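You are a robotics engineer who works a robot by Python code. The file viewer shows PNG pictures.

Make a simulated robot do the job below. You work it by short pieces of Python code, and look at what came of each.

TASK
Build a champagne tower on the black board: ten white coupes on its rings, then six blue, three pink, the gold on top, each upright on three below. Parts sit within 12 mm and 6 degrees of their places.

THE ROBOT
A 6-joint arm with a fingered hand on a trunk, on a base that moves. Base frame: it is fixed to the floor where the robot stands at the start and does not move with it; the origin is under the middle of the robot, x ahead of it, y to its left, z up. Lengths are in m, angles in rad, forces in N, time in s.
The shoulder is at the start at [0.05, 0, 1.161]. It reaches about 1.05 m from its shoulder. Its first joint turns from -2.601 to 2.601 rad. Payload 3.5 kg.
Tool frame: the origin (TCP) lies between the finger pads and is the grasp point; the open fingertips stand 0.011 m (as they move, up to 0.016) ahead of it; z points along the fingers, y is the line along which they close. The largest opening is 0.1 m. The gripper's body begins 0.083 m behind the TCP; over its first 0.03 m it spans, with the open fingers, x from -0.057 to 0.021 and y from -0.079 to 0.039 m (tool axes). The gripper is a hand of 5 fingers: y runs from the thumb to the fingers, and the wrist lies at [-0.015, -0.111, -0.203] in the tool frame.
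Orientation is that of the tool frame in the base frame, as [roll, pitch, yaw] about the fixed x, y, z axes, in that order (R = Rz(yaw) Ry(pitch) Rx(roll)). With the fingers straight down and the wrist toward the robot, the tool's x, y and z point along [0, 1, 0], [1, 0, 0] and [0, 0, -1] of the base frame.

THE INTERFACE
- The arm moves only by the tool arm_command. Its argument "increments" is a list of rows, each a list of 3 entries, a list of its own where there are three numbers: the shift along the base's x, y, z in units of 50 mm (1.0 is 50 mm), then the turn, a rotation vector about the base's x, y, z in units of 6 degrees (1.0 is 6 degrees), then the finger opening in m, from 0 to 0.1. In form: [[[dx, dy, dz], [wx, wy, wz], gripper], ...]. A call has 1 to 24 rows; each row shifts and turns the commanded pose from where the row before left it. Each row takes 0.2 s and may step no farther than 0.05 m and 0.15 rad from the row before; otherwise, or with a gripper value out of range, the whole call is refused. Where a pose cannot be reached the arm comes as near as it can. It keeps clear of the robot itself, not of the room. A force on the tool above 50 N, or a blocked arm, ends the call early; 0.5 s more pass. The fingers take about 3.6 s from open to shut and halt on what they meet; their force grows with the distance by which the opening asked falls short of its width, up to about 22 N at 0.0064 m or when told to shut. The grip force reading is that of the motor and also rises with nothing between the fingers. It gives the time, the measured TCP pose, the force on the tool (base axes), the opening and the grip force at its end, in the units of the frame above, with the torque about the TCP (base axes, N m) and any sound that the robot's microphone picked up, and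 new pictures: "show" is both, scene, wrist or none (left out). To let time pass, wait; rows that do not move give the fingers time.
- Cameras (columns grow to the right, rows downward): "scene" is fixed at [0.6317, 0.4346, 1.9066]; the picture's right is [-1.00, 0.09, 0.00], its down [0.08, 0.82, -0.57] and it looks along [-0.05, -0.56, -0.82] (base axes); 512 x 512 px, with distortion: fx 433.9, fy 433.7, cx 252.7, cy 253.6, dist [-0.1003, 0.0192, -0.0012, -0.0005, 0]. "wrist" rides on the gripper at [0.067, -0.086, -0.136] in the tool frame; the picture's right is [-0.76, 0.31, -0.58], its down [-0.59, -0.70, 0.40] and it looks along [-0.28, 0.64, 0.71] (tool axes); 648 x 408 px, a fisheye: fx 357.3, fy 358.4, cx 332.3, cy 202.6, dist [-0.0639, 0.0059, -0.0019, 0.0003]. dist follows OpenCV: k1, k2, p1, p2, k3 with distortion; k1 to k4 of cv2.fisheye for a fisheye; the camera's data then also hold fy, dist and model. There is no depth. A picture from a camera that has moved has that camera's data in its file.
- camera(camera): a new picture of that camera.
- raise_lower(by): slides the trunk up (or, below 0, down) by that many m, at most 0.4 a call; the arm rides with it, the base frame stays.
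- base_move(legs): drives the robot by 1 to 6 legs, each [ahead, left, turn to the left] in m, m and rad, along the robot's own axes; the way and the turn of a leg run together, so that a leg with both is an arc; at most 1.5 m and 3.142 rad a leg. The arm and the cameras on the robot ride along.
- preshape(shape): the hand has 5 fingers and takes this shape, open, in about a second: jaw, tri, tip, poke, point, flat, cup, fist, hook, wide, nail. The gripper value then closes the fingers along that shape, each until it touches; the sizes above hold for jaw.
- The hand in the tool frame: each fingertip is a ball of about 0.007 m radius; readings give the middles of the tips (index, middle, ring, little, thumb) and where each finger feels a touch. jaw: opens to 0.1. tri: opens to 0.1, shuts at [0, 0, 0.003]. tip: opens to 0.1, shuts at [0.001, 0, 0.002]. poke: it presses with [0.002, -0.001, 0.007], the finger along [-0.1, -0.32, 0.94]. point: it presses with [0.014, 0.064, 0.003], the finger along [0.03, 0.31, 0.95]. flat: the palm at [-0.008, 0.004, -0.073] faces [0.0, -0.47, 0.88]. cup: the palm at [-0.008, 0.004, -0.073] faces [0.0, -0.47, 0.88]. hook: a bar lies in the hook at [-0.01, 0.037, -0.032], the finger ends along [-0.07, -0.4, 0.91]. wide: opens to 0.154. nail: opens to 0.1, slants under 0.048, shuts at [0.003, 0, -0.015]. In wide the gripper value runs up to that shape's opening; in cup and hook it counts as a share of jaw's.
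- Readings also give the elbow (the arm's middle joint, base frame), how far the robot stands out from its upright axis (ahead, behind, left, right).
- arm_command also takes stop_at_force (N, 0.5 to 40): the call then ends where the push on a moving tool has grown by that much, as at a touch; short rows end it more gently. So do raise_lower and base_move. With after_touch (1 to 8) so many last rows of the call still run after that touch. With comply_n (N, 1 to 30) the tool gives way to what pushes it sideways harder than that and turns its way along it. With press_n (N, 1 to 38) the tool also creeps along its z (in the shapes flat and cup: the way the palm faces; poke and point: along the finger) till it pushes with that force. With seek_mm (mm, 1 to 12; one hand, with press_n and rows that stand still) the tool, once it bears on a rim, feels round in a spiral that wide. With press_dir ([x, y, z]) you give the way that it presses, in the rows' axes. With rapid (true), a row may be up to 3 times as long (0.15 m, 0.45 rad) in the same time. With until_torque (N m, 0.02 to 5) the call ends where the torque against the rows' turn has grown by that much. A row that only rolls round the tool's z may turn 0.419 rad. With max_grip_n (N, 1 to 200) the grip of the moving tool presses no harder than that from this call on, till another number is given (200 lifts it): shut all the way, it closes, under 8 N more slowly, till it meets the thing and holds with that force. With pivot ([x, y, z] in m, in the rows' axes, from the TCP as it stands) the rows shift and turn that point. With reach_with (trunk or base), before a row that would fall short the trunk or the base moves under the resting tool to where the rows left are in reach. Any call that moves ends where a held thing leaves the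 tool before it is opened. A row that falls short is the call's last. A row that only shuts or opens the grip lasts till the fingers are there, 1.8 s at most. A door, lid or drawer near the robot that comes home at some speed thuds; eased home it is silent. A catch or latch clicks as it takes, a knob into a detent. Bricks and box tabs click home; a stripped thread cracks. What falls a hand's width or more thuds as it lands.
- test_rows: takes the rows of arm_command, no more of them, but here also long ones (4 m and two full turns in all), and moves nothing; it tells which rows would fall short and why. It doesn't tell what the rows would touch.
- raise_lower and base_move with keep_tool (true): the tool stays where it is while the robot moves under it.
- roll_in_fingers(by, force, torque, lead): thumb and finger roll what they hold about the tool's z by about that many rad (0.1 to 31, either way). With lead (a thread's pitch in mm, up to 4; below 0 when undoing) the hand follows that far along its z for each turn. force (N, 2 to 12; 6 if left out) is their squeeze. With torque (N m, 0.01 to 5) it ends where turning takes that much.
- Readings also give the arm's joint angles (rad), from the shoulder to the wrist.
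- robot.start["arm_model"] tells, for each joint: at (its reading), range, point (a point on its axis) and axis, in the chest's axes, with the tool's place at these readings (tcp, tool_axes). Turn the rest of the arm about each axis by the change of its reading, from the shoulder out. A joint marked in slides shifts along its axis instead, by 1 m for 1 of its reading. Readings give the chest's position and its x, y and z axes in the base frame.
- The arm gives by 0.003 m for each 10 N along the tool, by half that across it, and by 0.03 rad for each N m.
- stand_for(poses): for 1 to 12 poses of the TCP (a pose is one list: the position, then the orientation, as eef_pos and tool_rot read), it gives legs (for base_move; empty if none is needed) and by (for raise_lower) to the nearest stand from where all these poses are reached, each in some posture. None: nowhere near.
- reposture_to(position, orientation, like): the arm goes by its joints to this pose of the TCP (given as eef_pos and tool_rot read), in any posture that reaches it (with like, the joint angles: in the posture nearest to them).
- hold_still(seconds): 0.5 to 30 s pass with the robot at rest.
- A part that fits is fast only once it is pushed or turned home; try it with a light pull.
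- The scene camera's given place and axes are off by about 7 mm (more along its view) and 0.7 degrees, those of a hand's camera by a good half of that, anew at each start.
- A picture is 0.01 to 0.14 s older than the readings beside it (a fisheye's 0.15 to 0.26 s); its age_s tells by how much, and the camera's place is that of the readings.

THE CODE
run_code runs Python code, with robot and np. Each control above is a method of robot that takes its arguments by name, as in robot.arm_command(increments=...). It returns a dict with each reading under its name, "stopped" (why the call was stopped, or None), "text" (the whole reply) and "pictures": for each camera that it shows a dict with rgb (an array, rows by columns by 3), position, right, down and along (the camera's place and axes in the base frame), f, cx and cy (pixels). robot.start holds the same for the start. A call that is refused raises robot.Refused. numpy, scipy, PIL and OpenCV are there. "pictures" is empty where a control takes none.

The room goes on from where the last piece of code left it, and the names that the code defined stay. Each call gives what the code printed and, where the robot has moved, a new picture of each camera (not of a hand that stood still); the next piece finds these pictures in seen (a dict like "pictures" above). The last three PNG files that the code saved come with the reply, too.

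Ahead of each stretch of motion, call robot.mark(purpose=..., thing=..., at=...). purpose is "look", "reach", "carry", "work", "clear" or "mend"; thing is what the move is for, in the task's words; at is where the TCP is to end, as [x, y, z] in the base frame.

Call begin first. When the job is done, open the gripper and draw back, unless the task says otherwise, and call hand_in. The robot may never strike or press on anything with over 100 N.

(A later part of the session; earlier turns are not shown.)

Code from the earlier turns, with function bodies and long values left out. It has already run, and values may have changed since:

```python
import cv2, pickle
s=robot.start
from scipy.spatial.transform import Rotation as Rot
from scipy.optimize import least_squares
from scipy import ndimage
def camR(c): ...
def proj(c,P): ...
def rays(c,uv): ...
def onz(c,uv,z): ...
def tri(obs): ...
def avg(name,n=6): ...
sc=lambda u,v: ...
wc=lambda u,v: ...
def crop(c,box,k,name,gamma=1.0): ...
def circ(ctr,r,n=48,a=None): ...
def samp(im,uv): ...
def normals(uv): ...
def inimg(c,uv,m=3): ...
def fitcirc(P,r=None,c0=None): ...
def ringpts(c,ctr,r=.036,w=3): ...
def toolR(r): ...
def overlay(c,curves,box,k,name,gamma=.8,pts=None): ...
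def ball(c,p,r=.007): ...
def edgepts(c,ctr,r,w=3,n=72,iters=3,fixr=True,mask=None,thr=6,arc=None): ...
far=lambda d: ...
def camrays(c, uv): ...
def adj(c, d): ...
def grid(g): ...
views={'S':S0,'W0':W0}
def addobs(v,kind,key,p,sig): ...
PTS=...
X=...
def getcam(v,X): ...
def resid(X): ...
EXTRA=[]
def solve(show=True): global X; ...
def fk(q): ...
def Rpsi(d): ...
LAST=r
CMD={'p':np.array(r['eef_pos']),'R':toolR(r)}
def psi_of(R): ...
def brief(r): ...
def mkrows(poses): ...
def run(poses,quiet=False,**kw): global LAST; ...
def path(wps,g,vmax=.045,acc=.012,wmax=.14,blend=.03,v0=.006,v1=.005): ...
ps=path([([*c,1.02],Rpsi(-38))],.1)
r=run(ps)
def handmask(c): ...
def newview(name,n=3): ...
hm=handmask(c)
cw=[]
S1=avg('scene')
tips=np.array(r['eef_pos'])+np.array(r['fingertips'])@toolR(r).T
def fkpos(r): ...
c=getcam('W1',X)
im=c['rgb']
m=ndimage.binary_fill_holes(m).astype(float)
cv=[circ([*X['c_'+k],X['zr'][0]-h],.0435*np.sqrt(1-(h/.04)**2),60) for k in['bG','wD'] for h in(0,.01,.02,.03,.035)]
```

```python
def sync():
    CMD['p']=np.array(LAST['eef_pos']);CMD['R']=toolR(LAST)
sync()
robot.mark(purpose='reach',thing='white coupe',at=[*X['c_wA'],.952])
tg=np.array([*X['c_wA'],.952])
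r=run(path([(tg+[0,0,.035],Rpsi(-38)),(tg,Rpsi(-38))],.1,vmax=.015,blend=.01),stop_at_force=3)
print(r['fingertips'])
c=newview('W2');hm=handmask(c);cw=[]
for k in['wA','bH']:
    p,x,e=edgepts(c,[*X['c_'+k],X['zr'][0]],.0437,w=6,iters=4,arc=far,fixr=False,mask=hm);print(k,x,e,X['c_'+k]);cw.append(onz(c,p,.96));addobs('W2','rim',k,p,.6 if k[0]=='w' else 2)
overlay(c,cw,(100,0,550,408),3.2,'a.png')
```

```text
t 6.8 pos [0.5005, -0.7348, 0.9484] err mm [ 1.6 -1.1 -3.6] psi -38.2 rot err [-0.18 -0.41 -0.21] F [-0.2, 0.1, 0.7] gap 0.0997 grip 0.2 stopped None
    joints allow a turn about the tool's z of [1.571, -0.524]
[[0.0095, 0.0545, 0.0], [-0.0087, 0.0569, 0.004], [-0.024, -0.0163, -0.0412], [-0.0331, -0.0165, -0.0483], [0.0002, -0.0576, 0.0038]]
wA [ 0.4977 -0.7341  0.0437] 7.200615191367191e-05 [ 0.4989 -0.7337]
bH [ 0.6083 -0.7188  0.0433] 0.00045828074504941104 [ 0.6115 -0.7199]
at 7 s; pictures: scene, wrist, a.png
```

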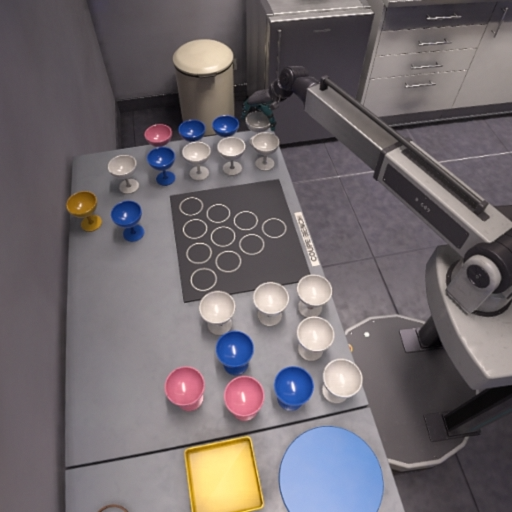

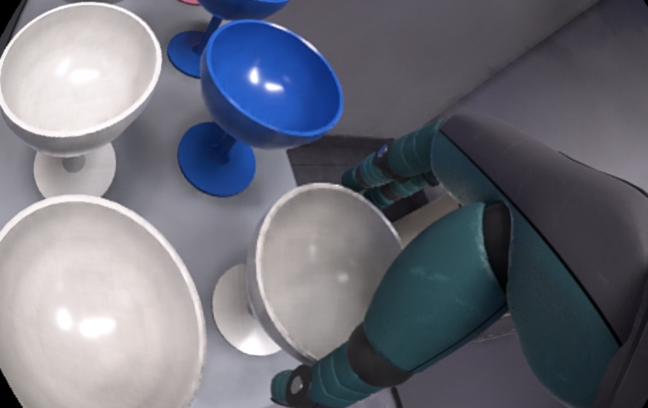

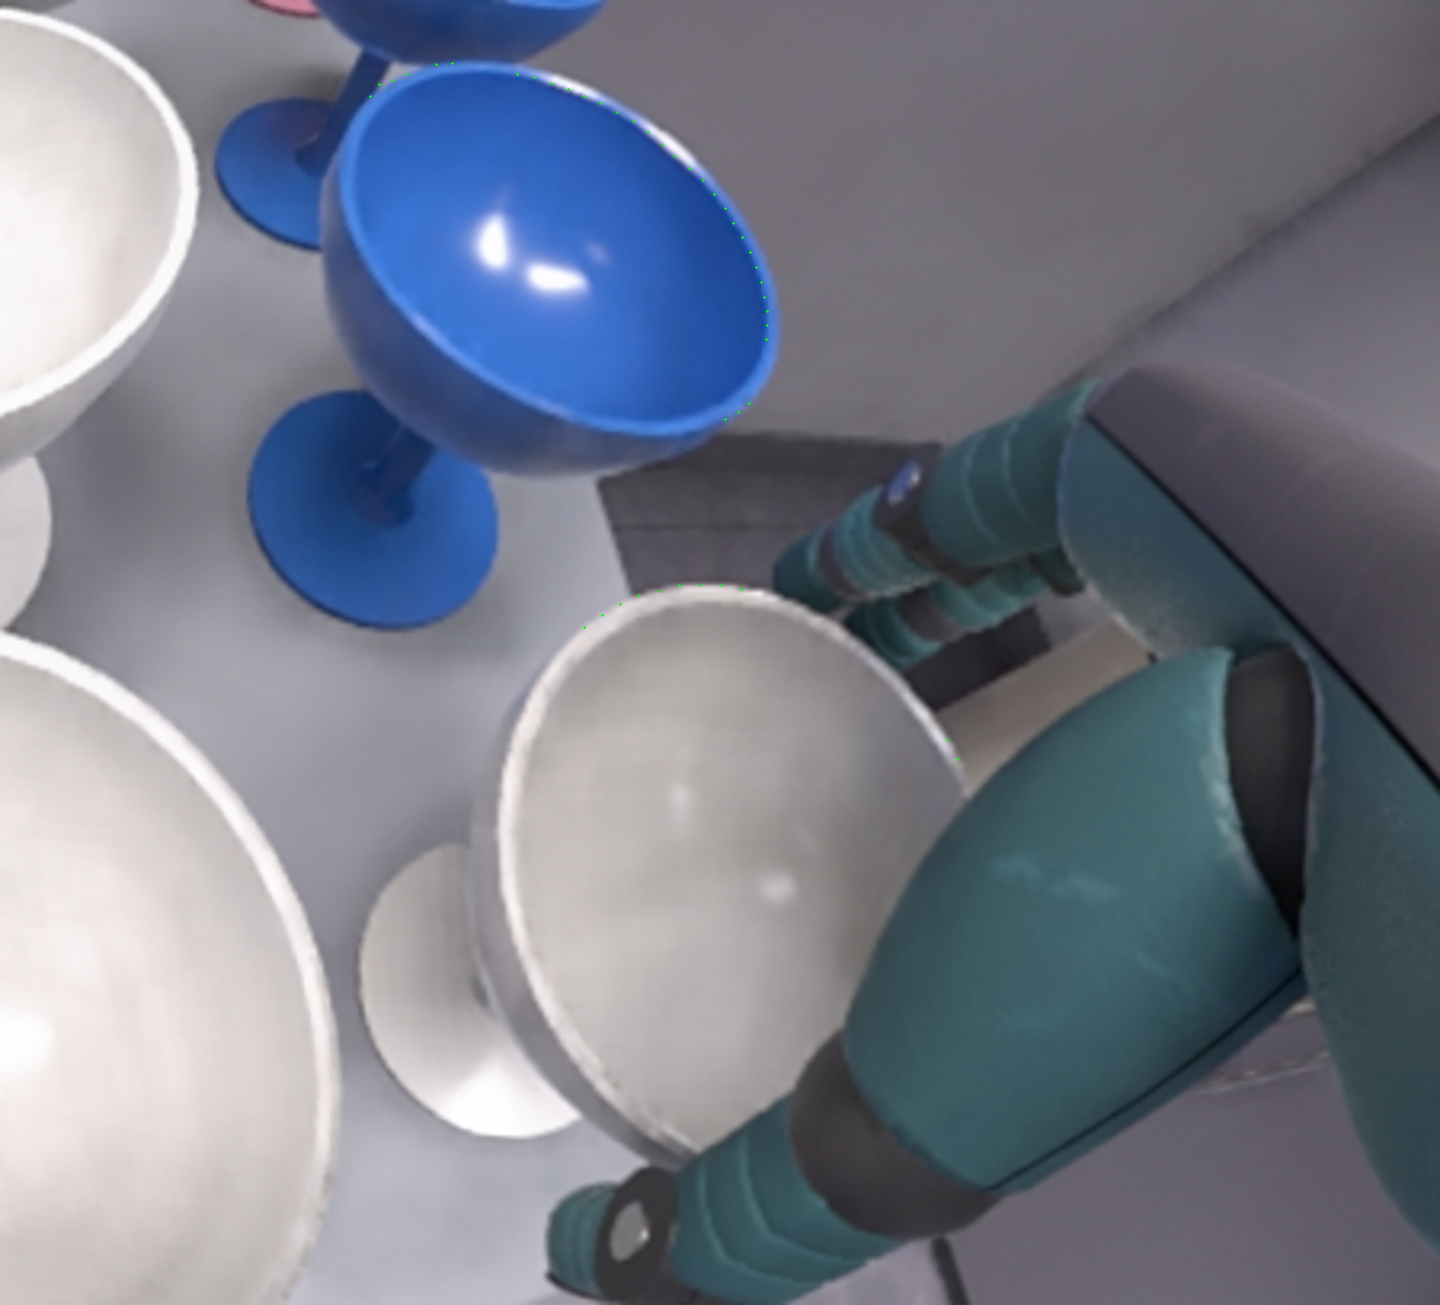

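```python
CMD['p']=tg+np.array([.3,-2.2,-3.0])*1e-3;CMD['R']=Rot.from_rotvec(np.radians([-.2,-.25,.15])).as_matrix()@Rpsi(-38)
g=np.array([.4977,-.7345,.952])
r=run([(g,Rpsi(-38),.096),(g,Rpsi(-38),0.0)],max_grip_n=6)
print(r['text'])
Wg=avg('wrist',3);crop(Wg,(180,130,480,408),4.5,'a.png')
```

```text
t 8.5 pos [0.4991, -0.7328, 0.9513] err mm [ 1.4  1.7 -0.7] psi -38.1 rot err [-0.07  0.01 -0.15] F [0.2, -0.6, 0.0] gap 0.083 grip 6.2 stopped None
    touch [[0.0092, 0.0421, -0.0078], [-0.0072, 0.044, 0.0007], None, None, [0.0006, -0.0434, 0.0006]]
    joints allow a turn about the tool's z of [1.571, -0.524]
time_s: 8.5
eef_pos: [0.4991, -0.7328, 0.9513]
tool_rot: [3.141, 0.001, 0.905]
ft_force: [0.2, -0.6, 0.0]
ft_torque: [-0.05, 0.0, 0.02]
finger_gap: 0.083
grip_force: 6.2
shape: tri
fingertips: [[0.009, 0.0494, 0.0014], [-0.0095, 0.047, 0.0042], [-0.0233, -0.0178, -0.0446], [-0.0316, -0.0172, -0.0542], [-0.0001, -0.0494, 0.0037]]
touch: [[0.0092, 0.0421, -0.0078], [-0.0072, 0.044, 0.0007], -, -, [0.0006, -0.0434, 0.0006]]
joint angles: [1.087, 1.564, 0.0, 0.281, 0.297, -0.981, -0.515]
elbow: [0.3561, -0.5836, 1.1573]
joints allow a turn about the tool's z of: [1.571, -0.524]
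trunk travel left (down, up): [-0.656, 0.054]
robot x, y, heading: [-0.0028, -0.0051, 0.0]
stands out: [0.555, 0.31, 0.31, 0.796]
chest position: [-0.0012, -0.0007, 1.161]
chest axes: [[1.0, 0.0, 0.001], [0.0, 1.0, 0.0009], [-0.001, -0.0009, 1.0]]
at 8 s; pictures: scene, wrist, a.png
```

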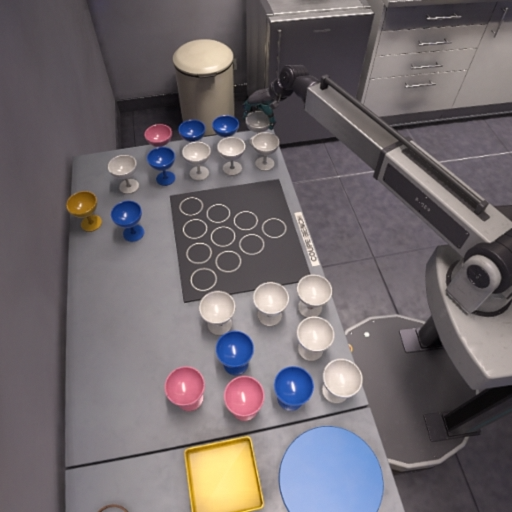

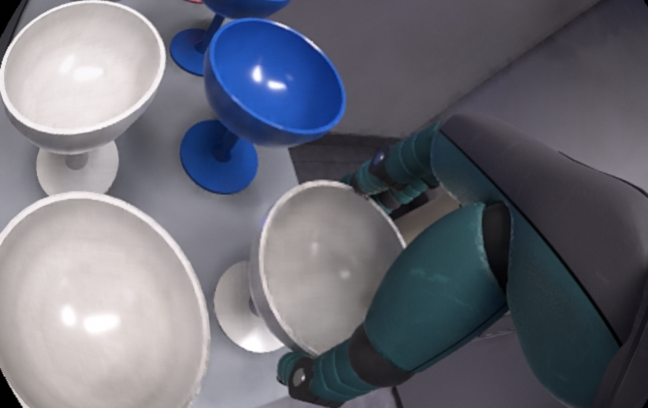

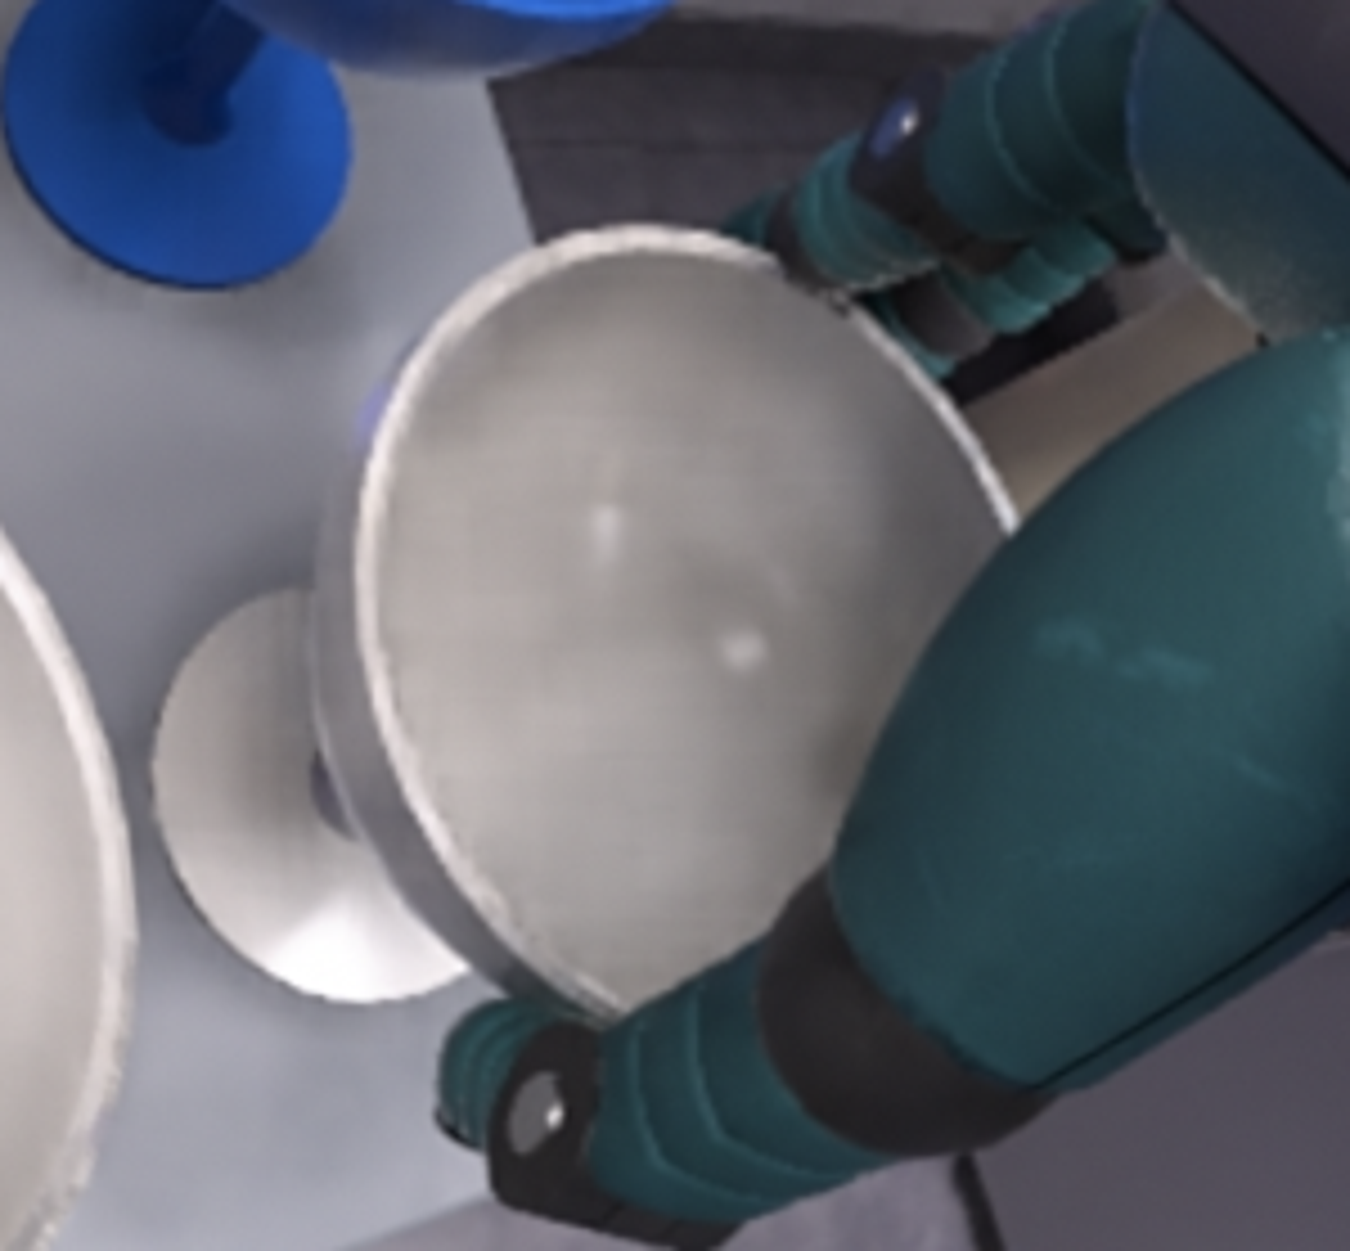

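```python
CMD['p']=CMD['p']+[.001,.0015,0]
HM=np.zeros((408,648),np.uint8)
cv2.fillPoly(HM,[np.array([(440,205),(402,243),(375,280),(360,318),(342,334),(312,352),(290,346),(268,365),(268,408),(648,408),(648,200)])],1)
HM2=HM.copy();cv2.fillPoly(HM2,[np.array([(348,165),(385,135),(445,110),(648,110),(648,210),(440,210),(372,204),(348,192)])],1)
def chan(c,col):
    im=np.asarray(c['rgb'],float);return {'w':im.mean(2),'b':im[...,2]-im[...,0],'p':im[...,0]-im[...,1],'g':im[...,0]-im[...,2]}[col]
def edges(c,g,P,w,mask=None,thr=4,both=False):
    uv=proj(c,P);nn=normals(uv);n=len(uv);t=np.arange(-w-.5,w+.51,.25);pr=samp(g,uv[:,None]+t[None,:,None]*nn[:,None])
    gr=ndimage.gaussian_filter1d(pr[:,:-4]-pr[:,4:],1.5,axis=1,mode='nearest');tt=t[2:-2]
    if both: gr=abs(gr)
    j=gr.argmax(1);ok=(j>0)&(j<len(tt)-1)&inimg(c,uv,4)&(gr.max(1)>thr);j=np.clip(j,1,len(tt)-2);I=np.arange(n)
    d=.5*(gr[I,j-1]-gr[I,j+1])/(gr[I,j-1]-2*gr[I,j]+gr[I,j+1]-1e-9)
    if mask is not None: ok&=samp(mask.astype(float),uv)<.01
    return uv+(tt[j]+.25*np.clip(d,-1,1))[:,None]*nn,nn,ok
PROF=[(0,.0437),(.01,.0415),(.02,.037),(.03,.030),(.038,.021)]
HF=.0975
def cupcirc(x,h,rad,n=90):
    Rm=Rot.from_rotvec([x[3],x[4],0]).as_matrix();return x[:3]+circ([0,0,-h],rad,n)@Rm.T
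def bowlmask(c,x,grow=3):
    uv=np.concatenate([proj(c,cupcirc(x,h,rad,40)) for h,rad in PROF]);m=np.zeros(c['rgb'].shape[:2],np.uint8)
    cv2.fillConvexPoly(m,cv2.convexHull(np.round(np.clip(uv,-3000,3000)).astype(np.int32)),1);return cv2.dilate(m,np.ones((2*grow+1,)*2,np.uint8))
def fitcup(c,x0,col,mask=None,ws=(10,7,4,3,2),tilt=True,foot=True,save=None,box=(150,130,480,408),fixz=False):
    x=np.array(x0,float);g=chan(c,col);mask=HM2 if mask is None else mask
    for w in ws:
        p1,n1,o1=edges(c,g,cupcirc(x,0,.0437),w,mask);p2,n2,o2=edges(c,g,cupcirc(x,HF,.032),w,mask|bowlmask(c,x,4),both=(col=='w'))
        if not foot:o2[:]=False
        def f(y): return np.r_[((proj(c,cupcirc(y,0,.0437))-p1)*n1).sum(1)[o1],((proj(c,cupcirc(y,HF,.032))-p2)*n2).sum(1)[o2]]
        free=[0,1]+([] if fixz else [2])+([3,4] if tilt else [])
        def ff(u): y=x.copy();y[free]=u;return f(y)
        q=least_squares(ff,x[free],loss='cauchy',f_scale=max(.5,w/4),x_scale=np.array([.001,.001,.001,.01,.01])[free]);x[free]=q.x
    if save: overlay(c,[cupcirc(x,0,.0437),cupcirc(x,HF,.032)],box,3,save)
    return x,(int(o1.sum()),int(o2.sum()),round(float(np.median(abs(q.fun))),2))
def wcam(n=2): return adj(avg('wrist',n),X['dW'])
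def inhand(col,c=None,save='a.png',x0=None):
    c=wcam() if c is None else c;p=np.array(LAST['eef_pos']);R=toolR(LAST)
    x,q=fitcup(c,np.r_[p+R@[0,0,-.008],0,0] if x0 is None else x0,col,save=save);ax=Rot.from_rotvec([x[3],x[4],0]).apply([0,0,-1])
    H={'rim':R.T@(x[:3]-p),'ax':R.T@ax,'x':x};H['foot']=H['rim']+H['ax']*HF
    print('rim(tool) mm',np.round(H['rim']*1e3,1),'foot(tool)',np.round(H['foot']*1e3,1),'tilt world %.1f'%np.degrees(np.hypot(x[3],x[4])),'rim',x[:3],'foot',x[:3]+ax*HF,q);return H
H=inhand('w',adj(Wg,X['dW']),'b.png')
G=grid(X['grid'])
robot.mark(purpose='carry',thing='white coupe',at=[*G[4],.958])
r=run(path([(CMD['p']+[0,0,.125],CMD['R'])],0.0,vmax=.03,acc=.006,v0=.003))
H=inhand('w')
```

```text
rim(tool) mm [ -1.3  -0.  -10.1] foot(tool) [-1.4 -0.1 87.4] tilt world 0.1 rim [ 0.4983 -0.7338  0.9614] foot [ 0.4982 -0.734   0.8639] (43, 49, 0.12)
t 10.5 pos [0.4983, -0.7319, 1.0789] err mm [-0.4  1.1  1.9] psi -38.1 rot err [-0.07  0.01 -0.15] F [-0.2, -0.4, -0.4] gap 0.0821 grip 6.3 stopped None
    touch [[0.0085, 0.0418, -0.0073], [-0.0079, 0.0431, 0.002], None, None, [0.0012, -0.0431, -0.0005]]
    joints allow a turn about the tool's z of [1.396, -0.524]
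rim(tool) mm [ -0.7   1.  -10.6] foot(tool) [-3.4  0.2 86.9] tilt world 1.7 rim [ 0.4987 -0.7331  1.0895] foot [ 0.4964 -0.7348  0.992 ] (45, 49, 0.17)
at 11 s; pictures: scene, wrist, b.png, a.png
```

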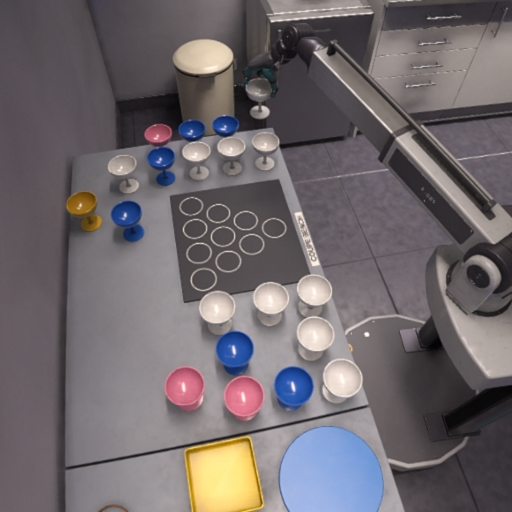

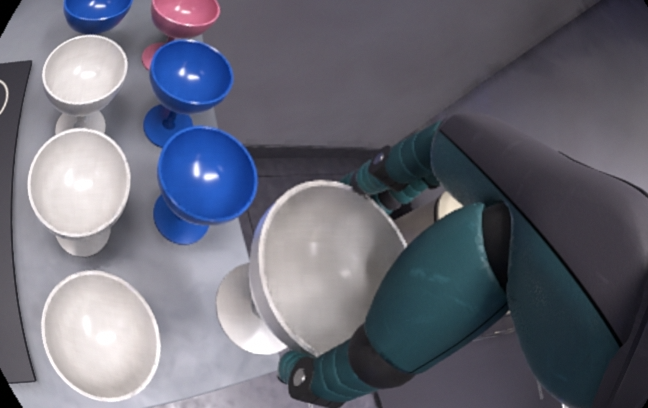

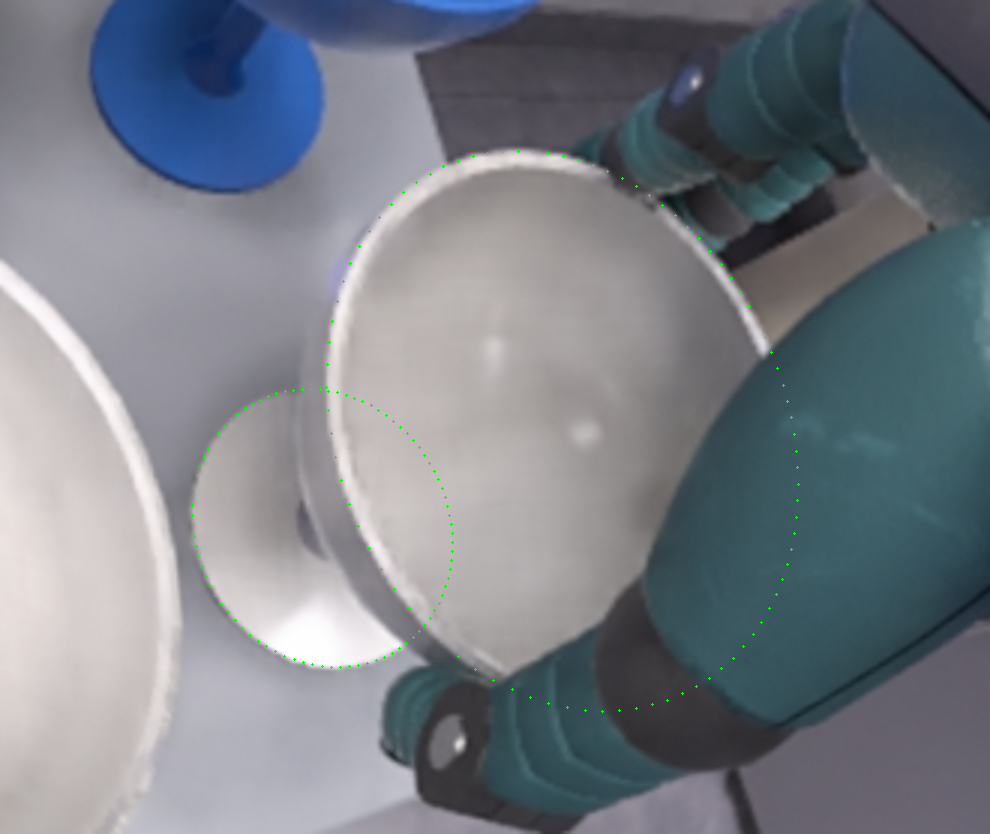

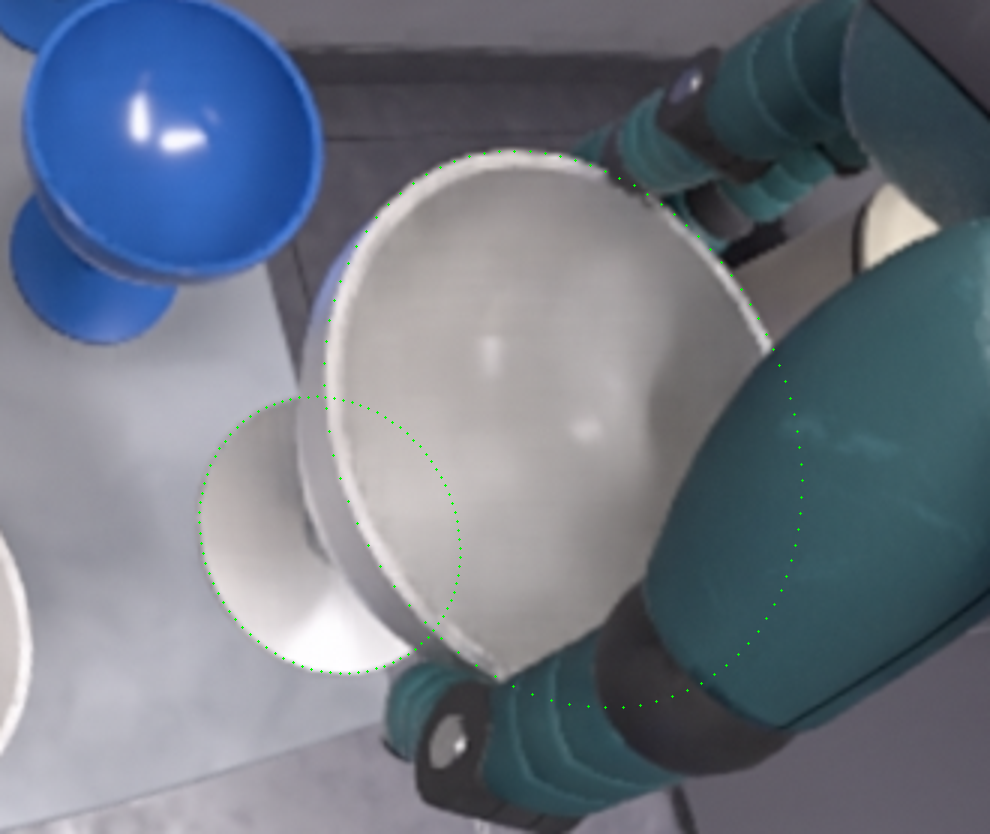

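```python
def fing(f):  # finger circles at rim height, f=0 gripping .. 1 open
    a=np.array([[.009,.0494,.0075],[-.0095,.051,.0075],[0,-.0494,.0072],[0,-.055,.008]]);b=np.array([[.0095,.0545,.0075],[-.0087,.0595,.0075],[0,-.0576,.0072],[0,-.0605,.008]]);return a+(b-a)*f
def clear(xy,psi,nb,fs=(0,1)):
    if len(nb)==0:return .1
    F=np.concatenate([fing(f) for f in fs]);P=np.array(xy)+F[:,:2]@Rpsi(psi)[:2,:2].T
    return (np.linalg.norm(P[:,None]-np.array(nb)[None],axis=2)-F[:,2:3]-.0437).min()
def reach(p,psi,sh):
    R=Rpsi(psi);w=np.array(p)+R@[-.0148,-.111,-.203]-sh;d=np.linalg.norm(w);u=w/d;a=R@[0,.6,.8]
    return d,np.degrees(np.arccos(u@a))
def okreach(p,psi,sh,m=.012):
    d,a=reach(p,psi,sh);return .48+m<d<.8115-m and 20<a<108
SH1=np.array([.05,0,1.161])
# the one tight place (three neighbours side by side)
nb=.09*np.array([[np.cos(a),np.sin(a)] for a in np.radians([30,90,150])])
for off in(0,.002,.004,.006,.008):
    for f in(.6,1):
        v=[(round(clear([0,-off],p,nb,(0,f))*1e3,1),p) for p in range(-20,21)];v2=[(round(clear([0,-off],p,nb,(0,f))*1e3,1),p) for p in range(160,201)];print(off,f,max(v),max(v2))
def ranges(xy,nb,z,sh,cl=.006):
    ps=[p for p in range(-180,180,2) if clear(xy,p,nb)>cl and okreach([*xy,z],p,sh) and okreach([*xy,z+.125],p,sh)]
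    out=[]
    for p in ps:
        if out and p-out[-1][1]==2: out[-1][1]=p
        else: out.append([p,p])
    return out
SRC={k[2:]:X[k].copy() for k in X if k.startswith('c_')};del SRC['wA']
for i in range(10): print('ring',i,ranges(G[i],[],.958,SH1),ranges(G[i],[],.958,np.array([.07,-.43,1.161])))
left=dict(SRC)
for k in['wB','wC','wD','wF','wJ','wK','wL','wM','wN','bI','bE','bH','bG','bO','bQ','pP','pS','pR']:
    xy=left.pop(k);print(k,xy,ranges(xy,list(left.values()),.953,SH1),ranges(xy,list(left.values()),.953,np.array([.07,-.43,1.161])),ranges(xy,list(left.values()),.953,np.array([.10,-.43,1.161])))
```

```text
0 0.6 (np.float64(-5.3), -3) (np.float64(-6.2), 184)
0 1 (np.float64(-6.5), -3) (np.float64(-7.3), 184)
0.002 0.6 (np.float64(-3.6), -3) (np.float64(-4.4), 184)
0.002 1 (np.float64(-4.7), -3) (np.float64(-5.4), 184)
0.004 0.6 (np.float64(-1.9), -3) (np.float64(-2.6), 184)
0.004 1 (np.float64(-3.0), -3) (np.float64(-3.6), 184)
0.006 0.6 (np.float64(-0.2), -3) (np.float64(-0.8), 184)
0.006 1 (np.float64(-1.2), -3) (np.float64(-1.7), 184)
0.008 0.6 (np.float64(1.6), -3) (np.float64(1.1), 184)
0.008 1 (np.float64(0.6), -3) (np.float64(0.2), 184)
ring 0 [[-128, -96], [4, 54]] []
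ring 1 [[-130, 60]] [[-82, -80], [76, 96]]
ring 2 [[-122, -66], [-8, 64]] [[-72, -66], [82, 106]]
ring 3 [[-132, 64]] [[-90, -36], [24, 96]]
ring 4 [[-124, 68]] [[-82, -28], [34, 104]]
ring 5 [[-116, 74]] [[-74, -6], [30, 114]]
ring 6 [[-110, 28]] [[-98, 96]]
ring 7 [[-126, 60]] [[-90, 102]]
ring 8 [[-120, 76]] [[-82, 110]]
ring 9 [[-112, 82]] [[-74, 118]]
wB [ 0.4883 -0.6221] [[-154, -10], [32, 38]] [] []
wC [ 0.5997 -0.6094] [[-126, -104], [-56, -10]] [[-110, -104], [32, 74]] [[-110, -104], [38, 72]]
wD [ 0.711  -0.5968] [[-56, -26]] [[-110, -106], [-56, -10], [34, 74]] [[-110, -106], [-56, -10], [34, 74]]
wF [ 0.9418 -0.5596] [] [[-48, 16]] [[-68, 36]]
wJ [ 0.6703 -0.0468] [[-98, -78], [-66, 92]] [[-66, 132]] [[-62, 132]]
wK [ 0.5366 -0.0604] [[70, 82]] [[-54, -12], [52, 134]] [[-52, -12], [74, 134]]
wL [ 0.4252 -0.073 ] [] [[-44, -42], [116, 136]] [[130, 136]]
wM [0.4426 0.0447] [] [[-42, 38], [50, 146]] [[-38, 16], [78, 148]]
wN [0.3992 0.1561] [] [[-36, -4], [28, 158]] [[-32, -4], [28, 160]]
bI [ 0.9139 -0.3656] [] [[-58, 52]] [[-74, 68]]
bE [ 0.8219 -0.5824] [] [[-110, -88], [-62, 78]] [[-110, -88], [-62, 82]]
bH [ 0.6115 -0.7199] [] [[-122, -10], [34, 68]] [[-122, -66], [34, 64]]
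bG [ 0.7227 -0.7066] [] [[-120, 0], [28, 76]] [[-120, 0], [28, 74]]
bO [0.6354 0.0657] [[-62, -30], [26, 72]] [[-58, 72], [124, 138]] [[-56, 72], [124, 142]]
bQ [0.5118 0.164 ] [[98, 108]] [[-46, -2], [30, 154]] [[-42, -2], [30, 154]]
pP [ 0.8365 -0.6961] [] [[-102, 48]] [[-116, 62]]
pS [0.7519 0.1446] [[-86, 110]] [[10, 56]] [[-8, 76]]
pR [0.6248 0.1753] [[-76, -4], [22, 112]] [[-30, 110]] [[-38, 120]]
at 11 s; pictures: none, as the robot has not moved
```

```python
def upright(H,psi,k=1.):
    R=Rpsi(psi);a=R@H['ax'];v=np.cross(a,[0,0,-1]);return Rot.from_rotvec(k*v/np.linalg.norm(v)*np.arcsin(np.linalg.norm(v))).as_matrix()@R
def tcp_for(H,R,xy,zrim): return np.array([*xy,zrim])-R@H['rim']
def tested(ps):
    t=robot.test_rows(increments=mkrows(ps))['text']
    if not t.startswith('every row is in reach'): raise RuntimeError(t)
    return ps
R=upright(H,12);tg=tcp_for(H,R,G[0],.9675)
robot.mark(purpose='carry',thing='white coupe',at=tg.tolist())
r=run(tested(path([([tg[0],tg[1]-.15,1.08],upright(H,-8)),(tg+[0,0,.05],R),(tg+[0,0,.015],R)],0.0,vmax=.04,acc=.008)))
c=newview('W3');H=inhand('w',c)
def addrings(name,c,mask,skip=()):
    cw=[]
    for i in range(10):
        if i in skip: continue
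        uv=proj(c,circ([*G[i],X['zb'][0]],.0348))
        if inimg(c,uv,8).sum()<20: continue
        p,x,e=ringpts(c,[*G[i],X['zb'][0]],.0348,w=6)
        if p is None: continue
        p=p[samp(mask.astype(float),p)<.01]
        if len(p)<15: continue
        x,e=fitcirc(onz(c,p,X['zb'][0]));print('ring',i,x,round(e,5),np.round(1e3*(x[:2]-G[i]),1),len(p));addobs(name,'ring',i,p,.3)
addrings('W3',c,HM2|bowlmask(c,H['x'],8),skip=(0,))
```

```text
t 13.9 pos [0.4899, -0.3401, 0.9727] err mm [-0.   1.2  0.8] psi 11.7 rot err [ 0.05  0.08 -0.25] F [-0.5, 0.2, -0.6] gap 0.0836 grip 5.9 stopped None
    touch [[0.0085, 0.0421, -0.0081], [-0.0084, 0.0427, 0.0011], None, None, [-0.0003, -0.0427, 0.0014]]
    joints allow a turn about the tool's z of [0.175, -1.222]
rim(tool) mm [ -1.1   0.1 -11.8] foot(tool) [-3.3 -0.2 85.7] tilt world 0.4 rim [ 0.4902 -0.3415  0.9844] foot [ 0.4905 -0.3409  0.8869] (45, 40, 0.16)
ring 2 [ 0.5661 -0.2881  0.0347] 9e-05 [2.7 0.6] 28
ring 4 [ 0.6481 -0.3236  0.0345] 0.0001 [2.3 0.9] 19
ring 5 [ 0.638  -0.2347  0.0347] 0.00013 [2.4 0.5] 48
ring 8 [ 0.7203 -0.2704  0.0347] 0.00015 [2.3 0.6] 48
ring 9 [ 0.7104 -0.1812  0.0347] 0.00011 [2.5 0.5] 48
at 14 s; pictures: scene, wrist, a.png
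```

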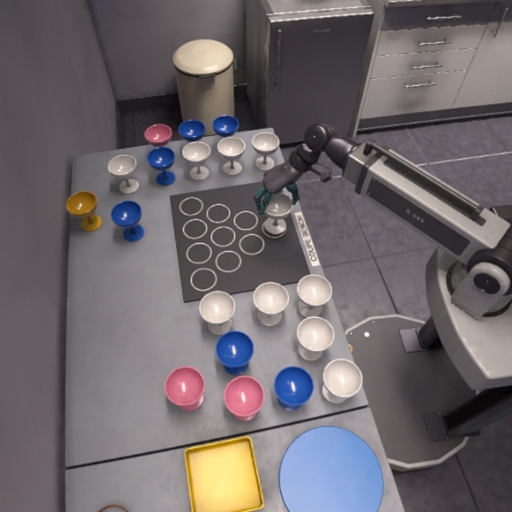

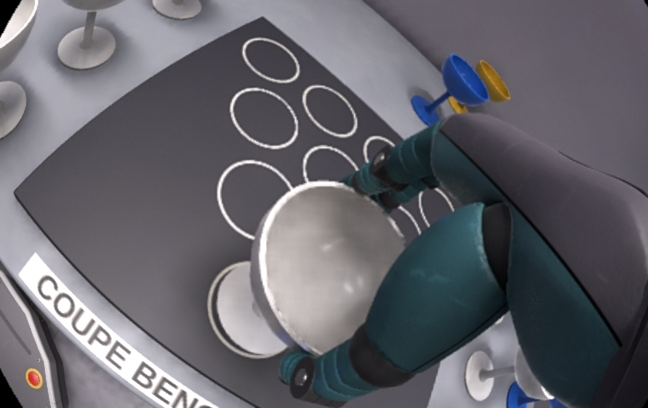

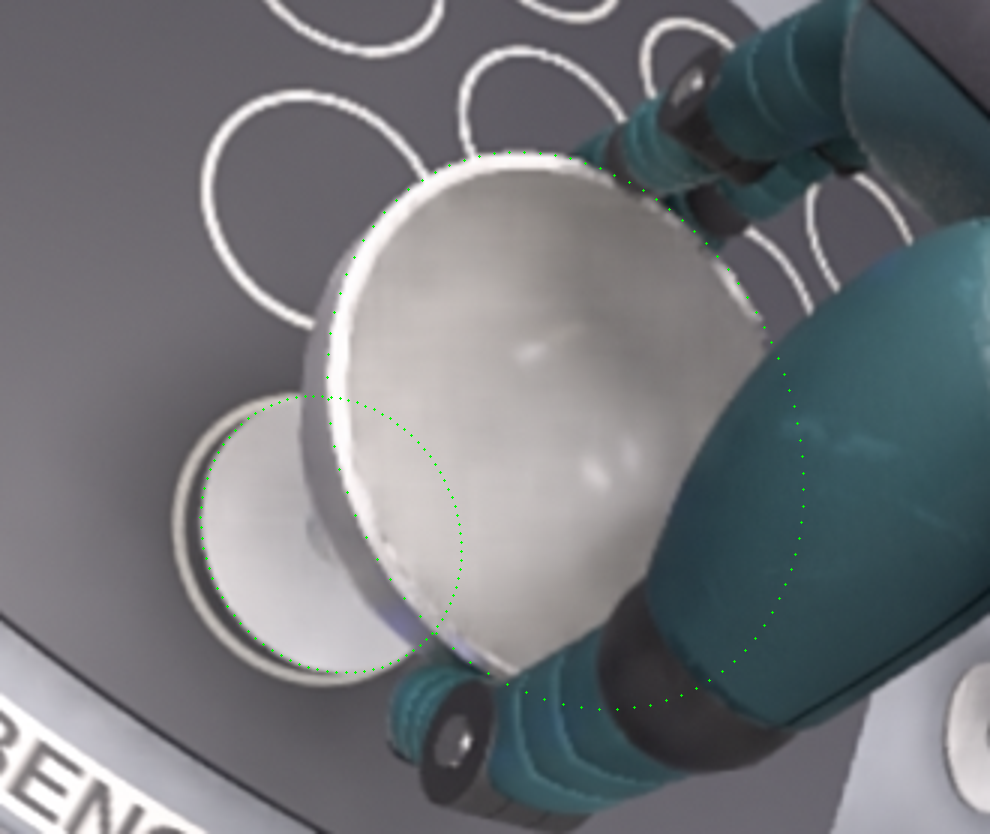

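```python
solve(False);G=grid(X['grid']);print(G[0])
H=inhand('w',getcam('W3',X),None)
d=np.r_[G[0]+[.0007,0]-H['x'][:2],.9675-H['x'][2]];print(d)
tg=CMD['p']+d;R=CMD['R']
ps=[(tg+[0,0,h],R,0.0) for h in(.012,.008,.005,.003,.0015,0,-.0012,-.0024,-.0036,-.0048)]
r=run(ps,stop_at_force=2)
H=inhand('w')
```

```text
rms 0.3057255028767777
dS [-0.0035  0.0009 -0.0085 -0.0138  0.0047  0.    ] [0.0026 0.0022 0.0032 0.0015 0.0015 0.0018]
dW [-0.0034 -0.0007  0.0061 -0.0041  0.0013  0.0016] [0.0009 0.0009 0.0014 0.0017 0.0015 0.0018]
grid [ 0.6476 -0.324   0.1094  0.0901] [0.0013 0.0013 0.0021 0.0002]
zb [0.8687] [0.0016]
rr [0.0348] [0.0001]
zr [0.9602] [0.0015]
R [0.0436] [0.0001]
zf [0.8625] [0.0016]
Rf [0.032] [0.0001]
bias [0.4432 0.7988] [0.063  0.1024]
v_W0 [-0.0002 -0.0003  0.0007 -0.0017 -0.0004 -0.0007] [0.0005 0.0005 0.0005 0.0012 0.0013 0.0012]
v_W1 [ 0.0004  0.0004  0.0004  0.0008 -0.0002  0.0001] [0.0005 0.0005 0.0005 0.0013 0.0014 0.0013]
v_W2 [-0.     -0.0005 -0.0003  0.0012  0.0005  0.0017] [0.0005 0.0005 0.0006 0.0018 0.0018 0.0018]
v_W3 [-0.0004  0.0004 -0.0007 -0.0011  0.0004 -0.0008] [0.0006 0.0006 0.0005 0.0013 0.0013 0.0012]
[ 0.4926 -0.341 ]
rim(tool) mm [ -0.   -1.5 -12.8] foot(tool) [-2.3 -1.8 84.7] tilt world 0.4 rim [ 0.4884 -0.3408  0.9855] foot [ 0.4888 -0.3402  0.888 ] (45, 40, 0.16)
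[ 0.0048 -0.0003 -0.018 ]
t 15.5 pos [0.4947, -0.3405, 0.9586] err mm [0. 0. 0.] psi 11.7 rot err [ 0.05  0.08 -0.25] F [0.0, 1.0, -0.5] gap 0.0821 grip 6.4 stopped stopped in row 5: the force on the tool changed by as much as was asked; the commanded pose now lies on the row's line, as far along as the tool got
    touch [[0.008, 0.0414, -0.0077], [-0.0074, 0.0432, 0.0001], None, None, [0.001, -0.0424, 0.001]]
    joints allow a turn about the tool's z of [0.175, -1.222]
    stopped in row 5 the force on the tool changed by as much as was asked; the commanded pose now lies on the row's line, as far along as the tool got
rim(tool) mm [  1.3  -2.3 -13.9] foot(tool) [ 1.6 -4.2 83.6] tilt world 1.9 rim [ 0.4922 -0.3401  0.9725] foot [ 0.4904 -0.3374  0.8751] (42, 32, 0.54)
at 16 s; pictures: scene, wrist, a.png
```

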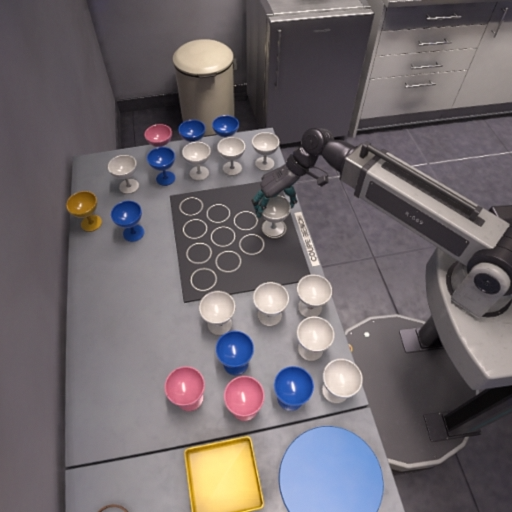

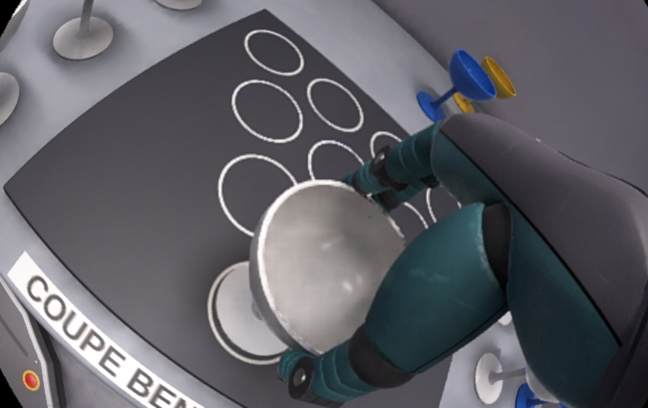

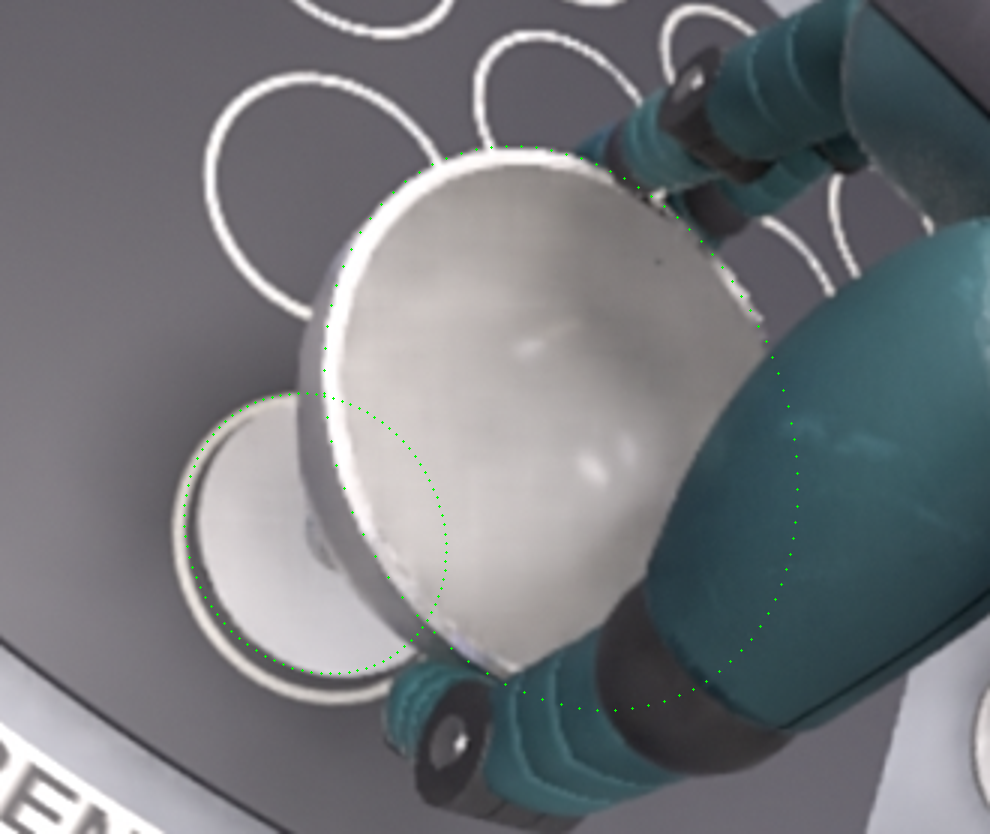

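```python
views['Wg']=Wg;X['c_wAg']=X['c_wA'].copy();c=getcam('Wg',X)
x,q=fitcup(c,[.4983,-.7338,.9614,0,0],'w');g_=chan(c,'w')
p,n,o=edges(c,g_,cupcirc(x,0,.0437),2,HM2);addobs('Wg','rim','wAg',p[o],.8)
p,n,o=edges(c,g_,cupcirc(x,HF,.032),2,HM2|bowlmask(c,x,4),both=True);addobs('Wg','foot','wAg',p[o],.8)
pg=np.array([0.4991,-0.7328,0.9513])
EXTRA[:]=[lambda X:((X['c_wAg']-pg[:2])@Rpsi(-38.1)[:2,1]-.0004)/.0003,lambda X:((X['c_wAg']-pg[:2])@Rpsi(-38.1)[:2,0]+.0005)/.0012,lambda X:(X['zr'][0]-pg[2]-.0085)/.0006]
PTS=[p for p in PTS if p[0]=='S']
solve(False);G=grid(X['grid']);print(G[0])
def fitheld(c,col,x0,ws,both,save,zprior):
    p=np.array(LAST['eef_pos']);R=toolR(LAST);x=np.array(x0,float);g=chan(c,col)
    yc=np.array(LAST['fingertips'])[4,1]+.0497
    for w in ws:
        p1,n1,o1=edges(c,g,cupcirc(x,0,.0437),min(w,7),HM2);p2,n2,o2=edges(c,g,cupcirc(x,HF,.032),w,HM2|bowlmask(c,x,4),both=both)
        def f(y): return np.r_[((proj(c,cupcirc(y,0,.0437))-p1)*n1).sum(1)[o1],((proj(c,cupcirc(y,HF,.032))-p2)*n2).sum(1)[o2],[((y[:3]-p)@R[:,1]-yc)/.002]*12]
        q=least_squares(f,x,loss='cauchy',f_scale=max(.5,w/4),x_scale=[.001,.001,.001,.01,.01]);x=q.x
    if save: overlay(c,[cupcirc(x,0,.0437),cupcirc(x,HF,.032)],(150,130,480,408),3,save)
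    return x,(int(o1.sum()),int(o2.sum()),round(float(np.median(abs(q.fun))),2))
def inhand(col,c=None,save='a.png',H0=None,both=False,ws=None):
    c=wcam() if c is None else c;p=np.array(LAST['eef_pos']);R=toolR(LAST)
    if H0 is None: rim,a=np.array([0,0,-.0085]),np.array([0,0,1.]);ws=ws or(12,8,5,3,2)
    else: rim,a=H0['rim'],H0['ax'];ws=ws or(4,3,2,2)
    v=np.cross([0,0,-1],R@a)
    x,q=fitheld(c,col,np.r_[p+R@rim,v[:2]],ws,both,save,None);ax=Rot.from_rotvec([x[3],x[4],0]).apply([0,0,-1])
    H={'rim':R.T@(x[:3]-p),'ax':R.T@ax,'x':x,'q':q,'footw':x[:3]+ax*HF,'tilt':np.degrees(np.hypot(x[3],x[4]))};H['foot']=H['rim']+H['ax']*HF
    print('rim(tool) mm',np.round(H['rim']*1e3,1),'foot(tool)',np.round(H['foot']*1e3,1),'tilt world %.1f'%H['tilt'],'rim',x[:3],'foot',H['footw'],q);return H
c=wcam(3);H=inhand('w',c,H0={'rim':np.array([-.001,0,-.009]),'ax':np.array([-.02,0,1])})
p,n,o=edges(c,chan(c,'w'),circ([*G[0],X['zb'][0]],.036,90),3,HM2|bowlmask(c,H['x'],5));print('ring0 outer',fitcirc(onz(c,p[o],X['zb'][0])))
print(tg,r['joint angles'],fkpos(r))
```

```text
rms 0.30992847265526935
dS [-0.0038  0.0011 -0.007  -0.0136  0.0048  0.    ] [0.0024 0.0021 0.0029 0.0014 0.0015 0.0018]
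dW [-0.0041 -0.0004  0.0073 -0.0031  0.0015  0.002 ] [0.0007 0.0006 0.0007 0.0015 0.0013 0.0017]
grid [ 0.6477 -0.3242  0.1096  0.09  ] [0.0008 0.0012 0.002  0.0002]
zb [0.8684] [0.0007]
rr [0.0348] [0.0001]
zr [0.96] [0.0006]
R [0.0436] [0.0001]
zf [0.8625] [0.0007]
Rf [0.032] [0.0001]
bias [0.4446 0.7727] [0.0621 0.1   ]
v_W0 [ 0.0002 -0.0007  0.0003 -0.0024 -0.0005 -0.0011] [0.0005 0.0004 0.0005 0.0011 0.0011 0.0011]
v_W1 [ 0.0006  0.0001 -0.0005  0.0001 -0.0006 -0.0002] [0.0004 0.0005 0.0004 0.0013 0.0013 0.0012]
v_W2 [ 0.0002 -0.0008 -0.0006  0.0018  0.0008  0.0018] [0.0005 0.0005 0.0006 0.0018 0.0018 0.0018]
v_W3 [ 0.0002  0.0004 -0.0011 -0.0014  0.0008 -0.0012] [0.0006 0.0006 0.0005 0.0012 0.0012 0.0012]
[ 0.4928 -0.3412]
rim(tool) mm [  1.   -0.9 -11.8] foot(tool) [-2.  -2.5 85.6] tilt world 0.5 rim [ 0.4936 -0.3401  0.9705] foot [ 0.4928 -0.3405  0.873 ] (44, 43, 0.18)
ring0 outer (array([ 0.4914, -0.3413,  0.0364]), np.float64(9.655290174373714e-05))
[ 0.4947 -0.3415  0.954 ] [0.846, 1.571, 0.0, 0.033, 0.597, -1.283, -1.131] [ 0.4974 -0.3392  0.9596]
at 16 s; pictures: a.png
```

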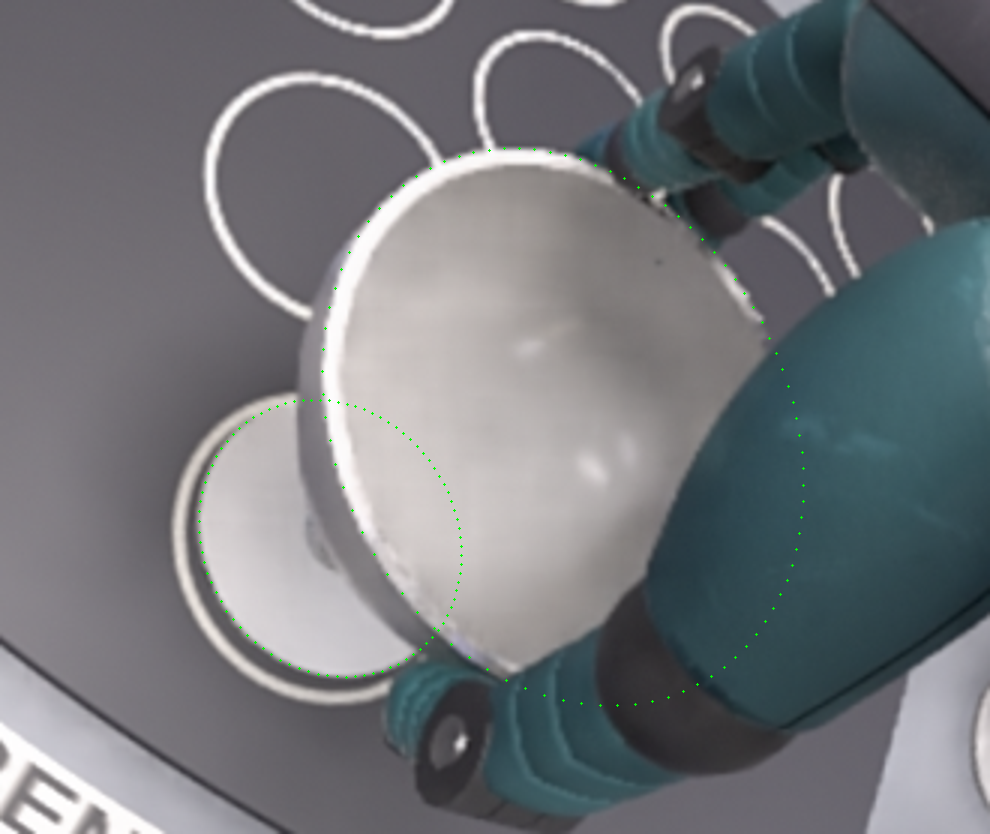

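```python
CMD['p']=np.array([tg[0],tg[1],.9586])
q=CMD['p']+[0,0,-.002]
r=run([(q+[0,0,.001],R,0.),(q,R,0.),(q,R,0.),(q,R,0.),(q,R,0.)])
H=inhand('w',H0=H,save=None)
```

```text
t 16.6 pos [0.4942, -0.3416, 0.96] err mm [-0.5 -0.1  3.4] psi 11.6 rot err [-0.   -0.23 -0.37] F [0.8, 0.4, 1.2] gap 0.0821 grip 5.8 stopped None
    mean force [0.16, -0.01, 1.65]
    touch [[0.0084, 0.0423, -0.0092], [-0.007, 0.0435, -0.0001], None, None, [0.0013, -0.0429, -0.0007]]
    joints allow a turn about the tool's z of [0.175, -1.222]
rim(tool) mm [  0.1   0.2 -10.5] foot(tool) [-2.7 -1.  86.9] tilt world 0.2 rim [ 0.4943 -0.3418  0.9705] foot [ 0.4944 -0.342   0.873 ] (45, 43, 0.15)
at 17 s; pictures: scene, wrist
```

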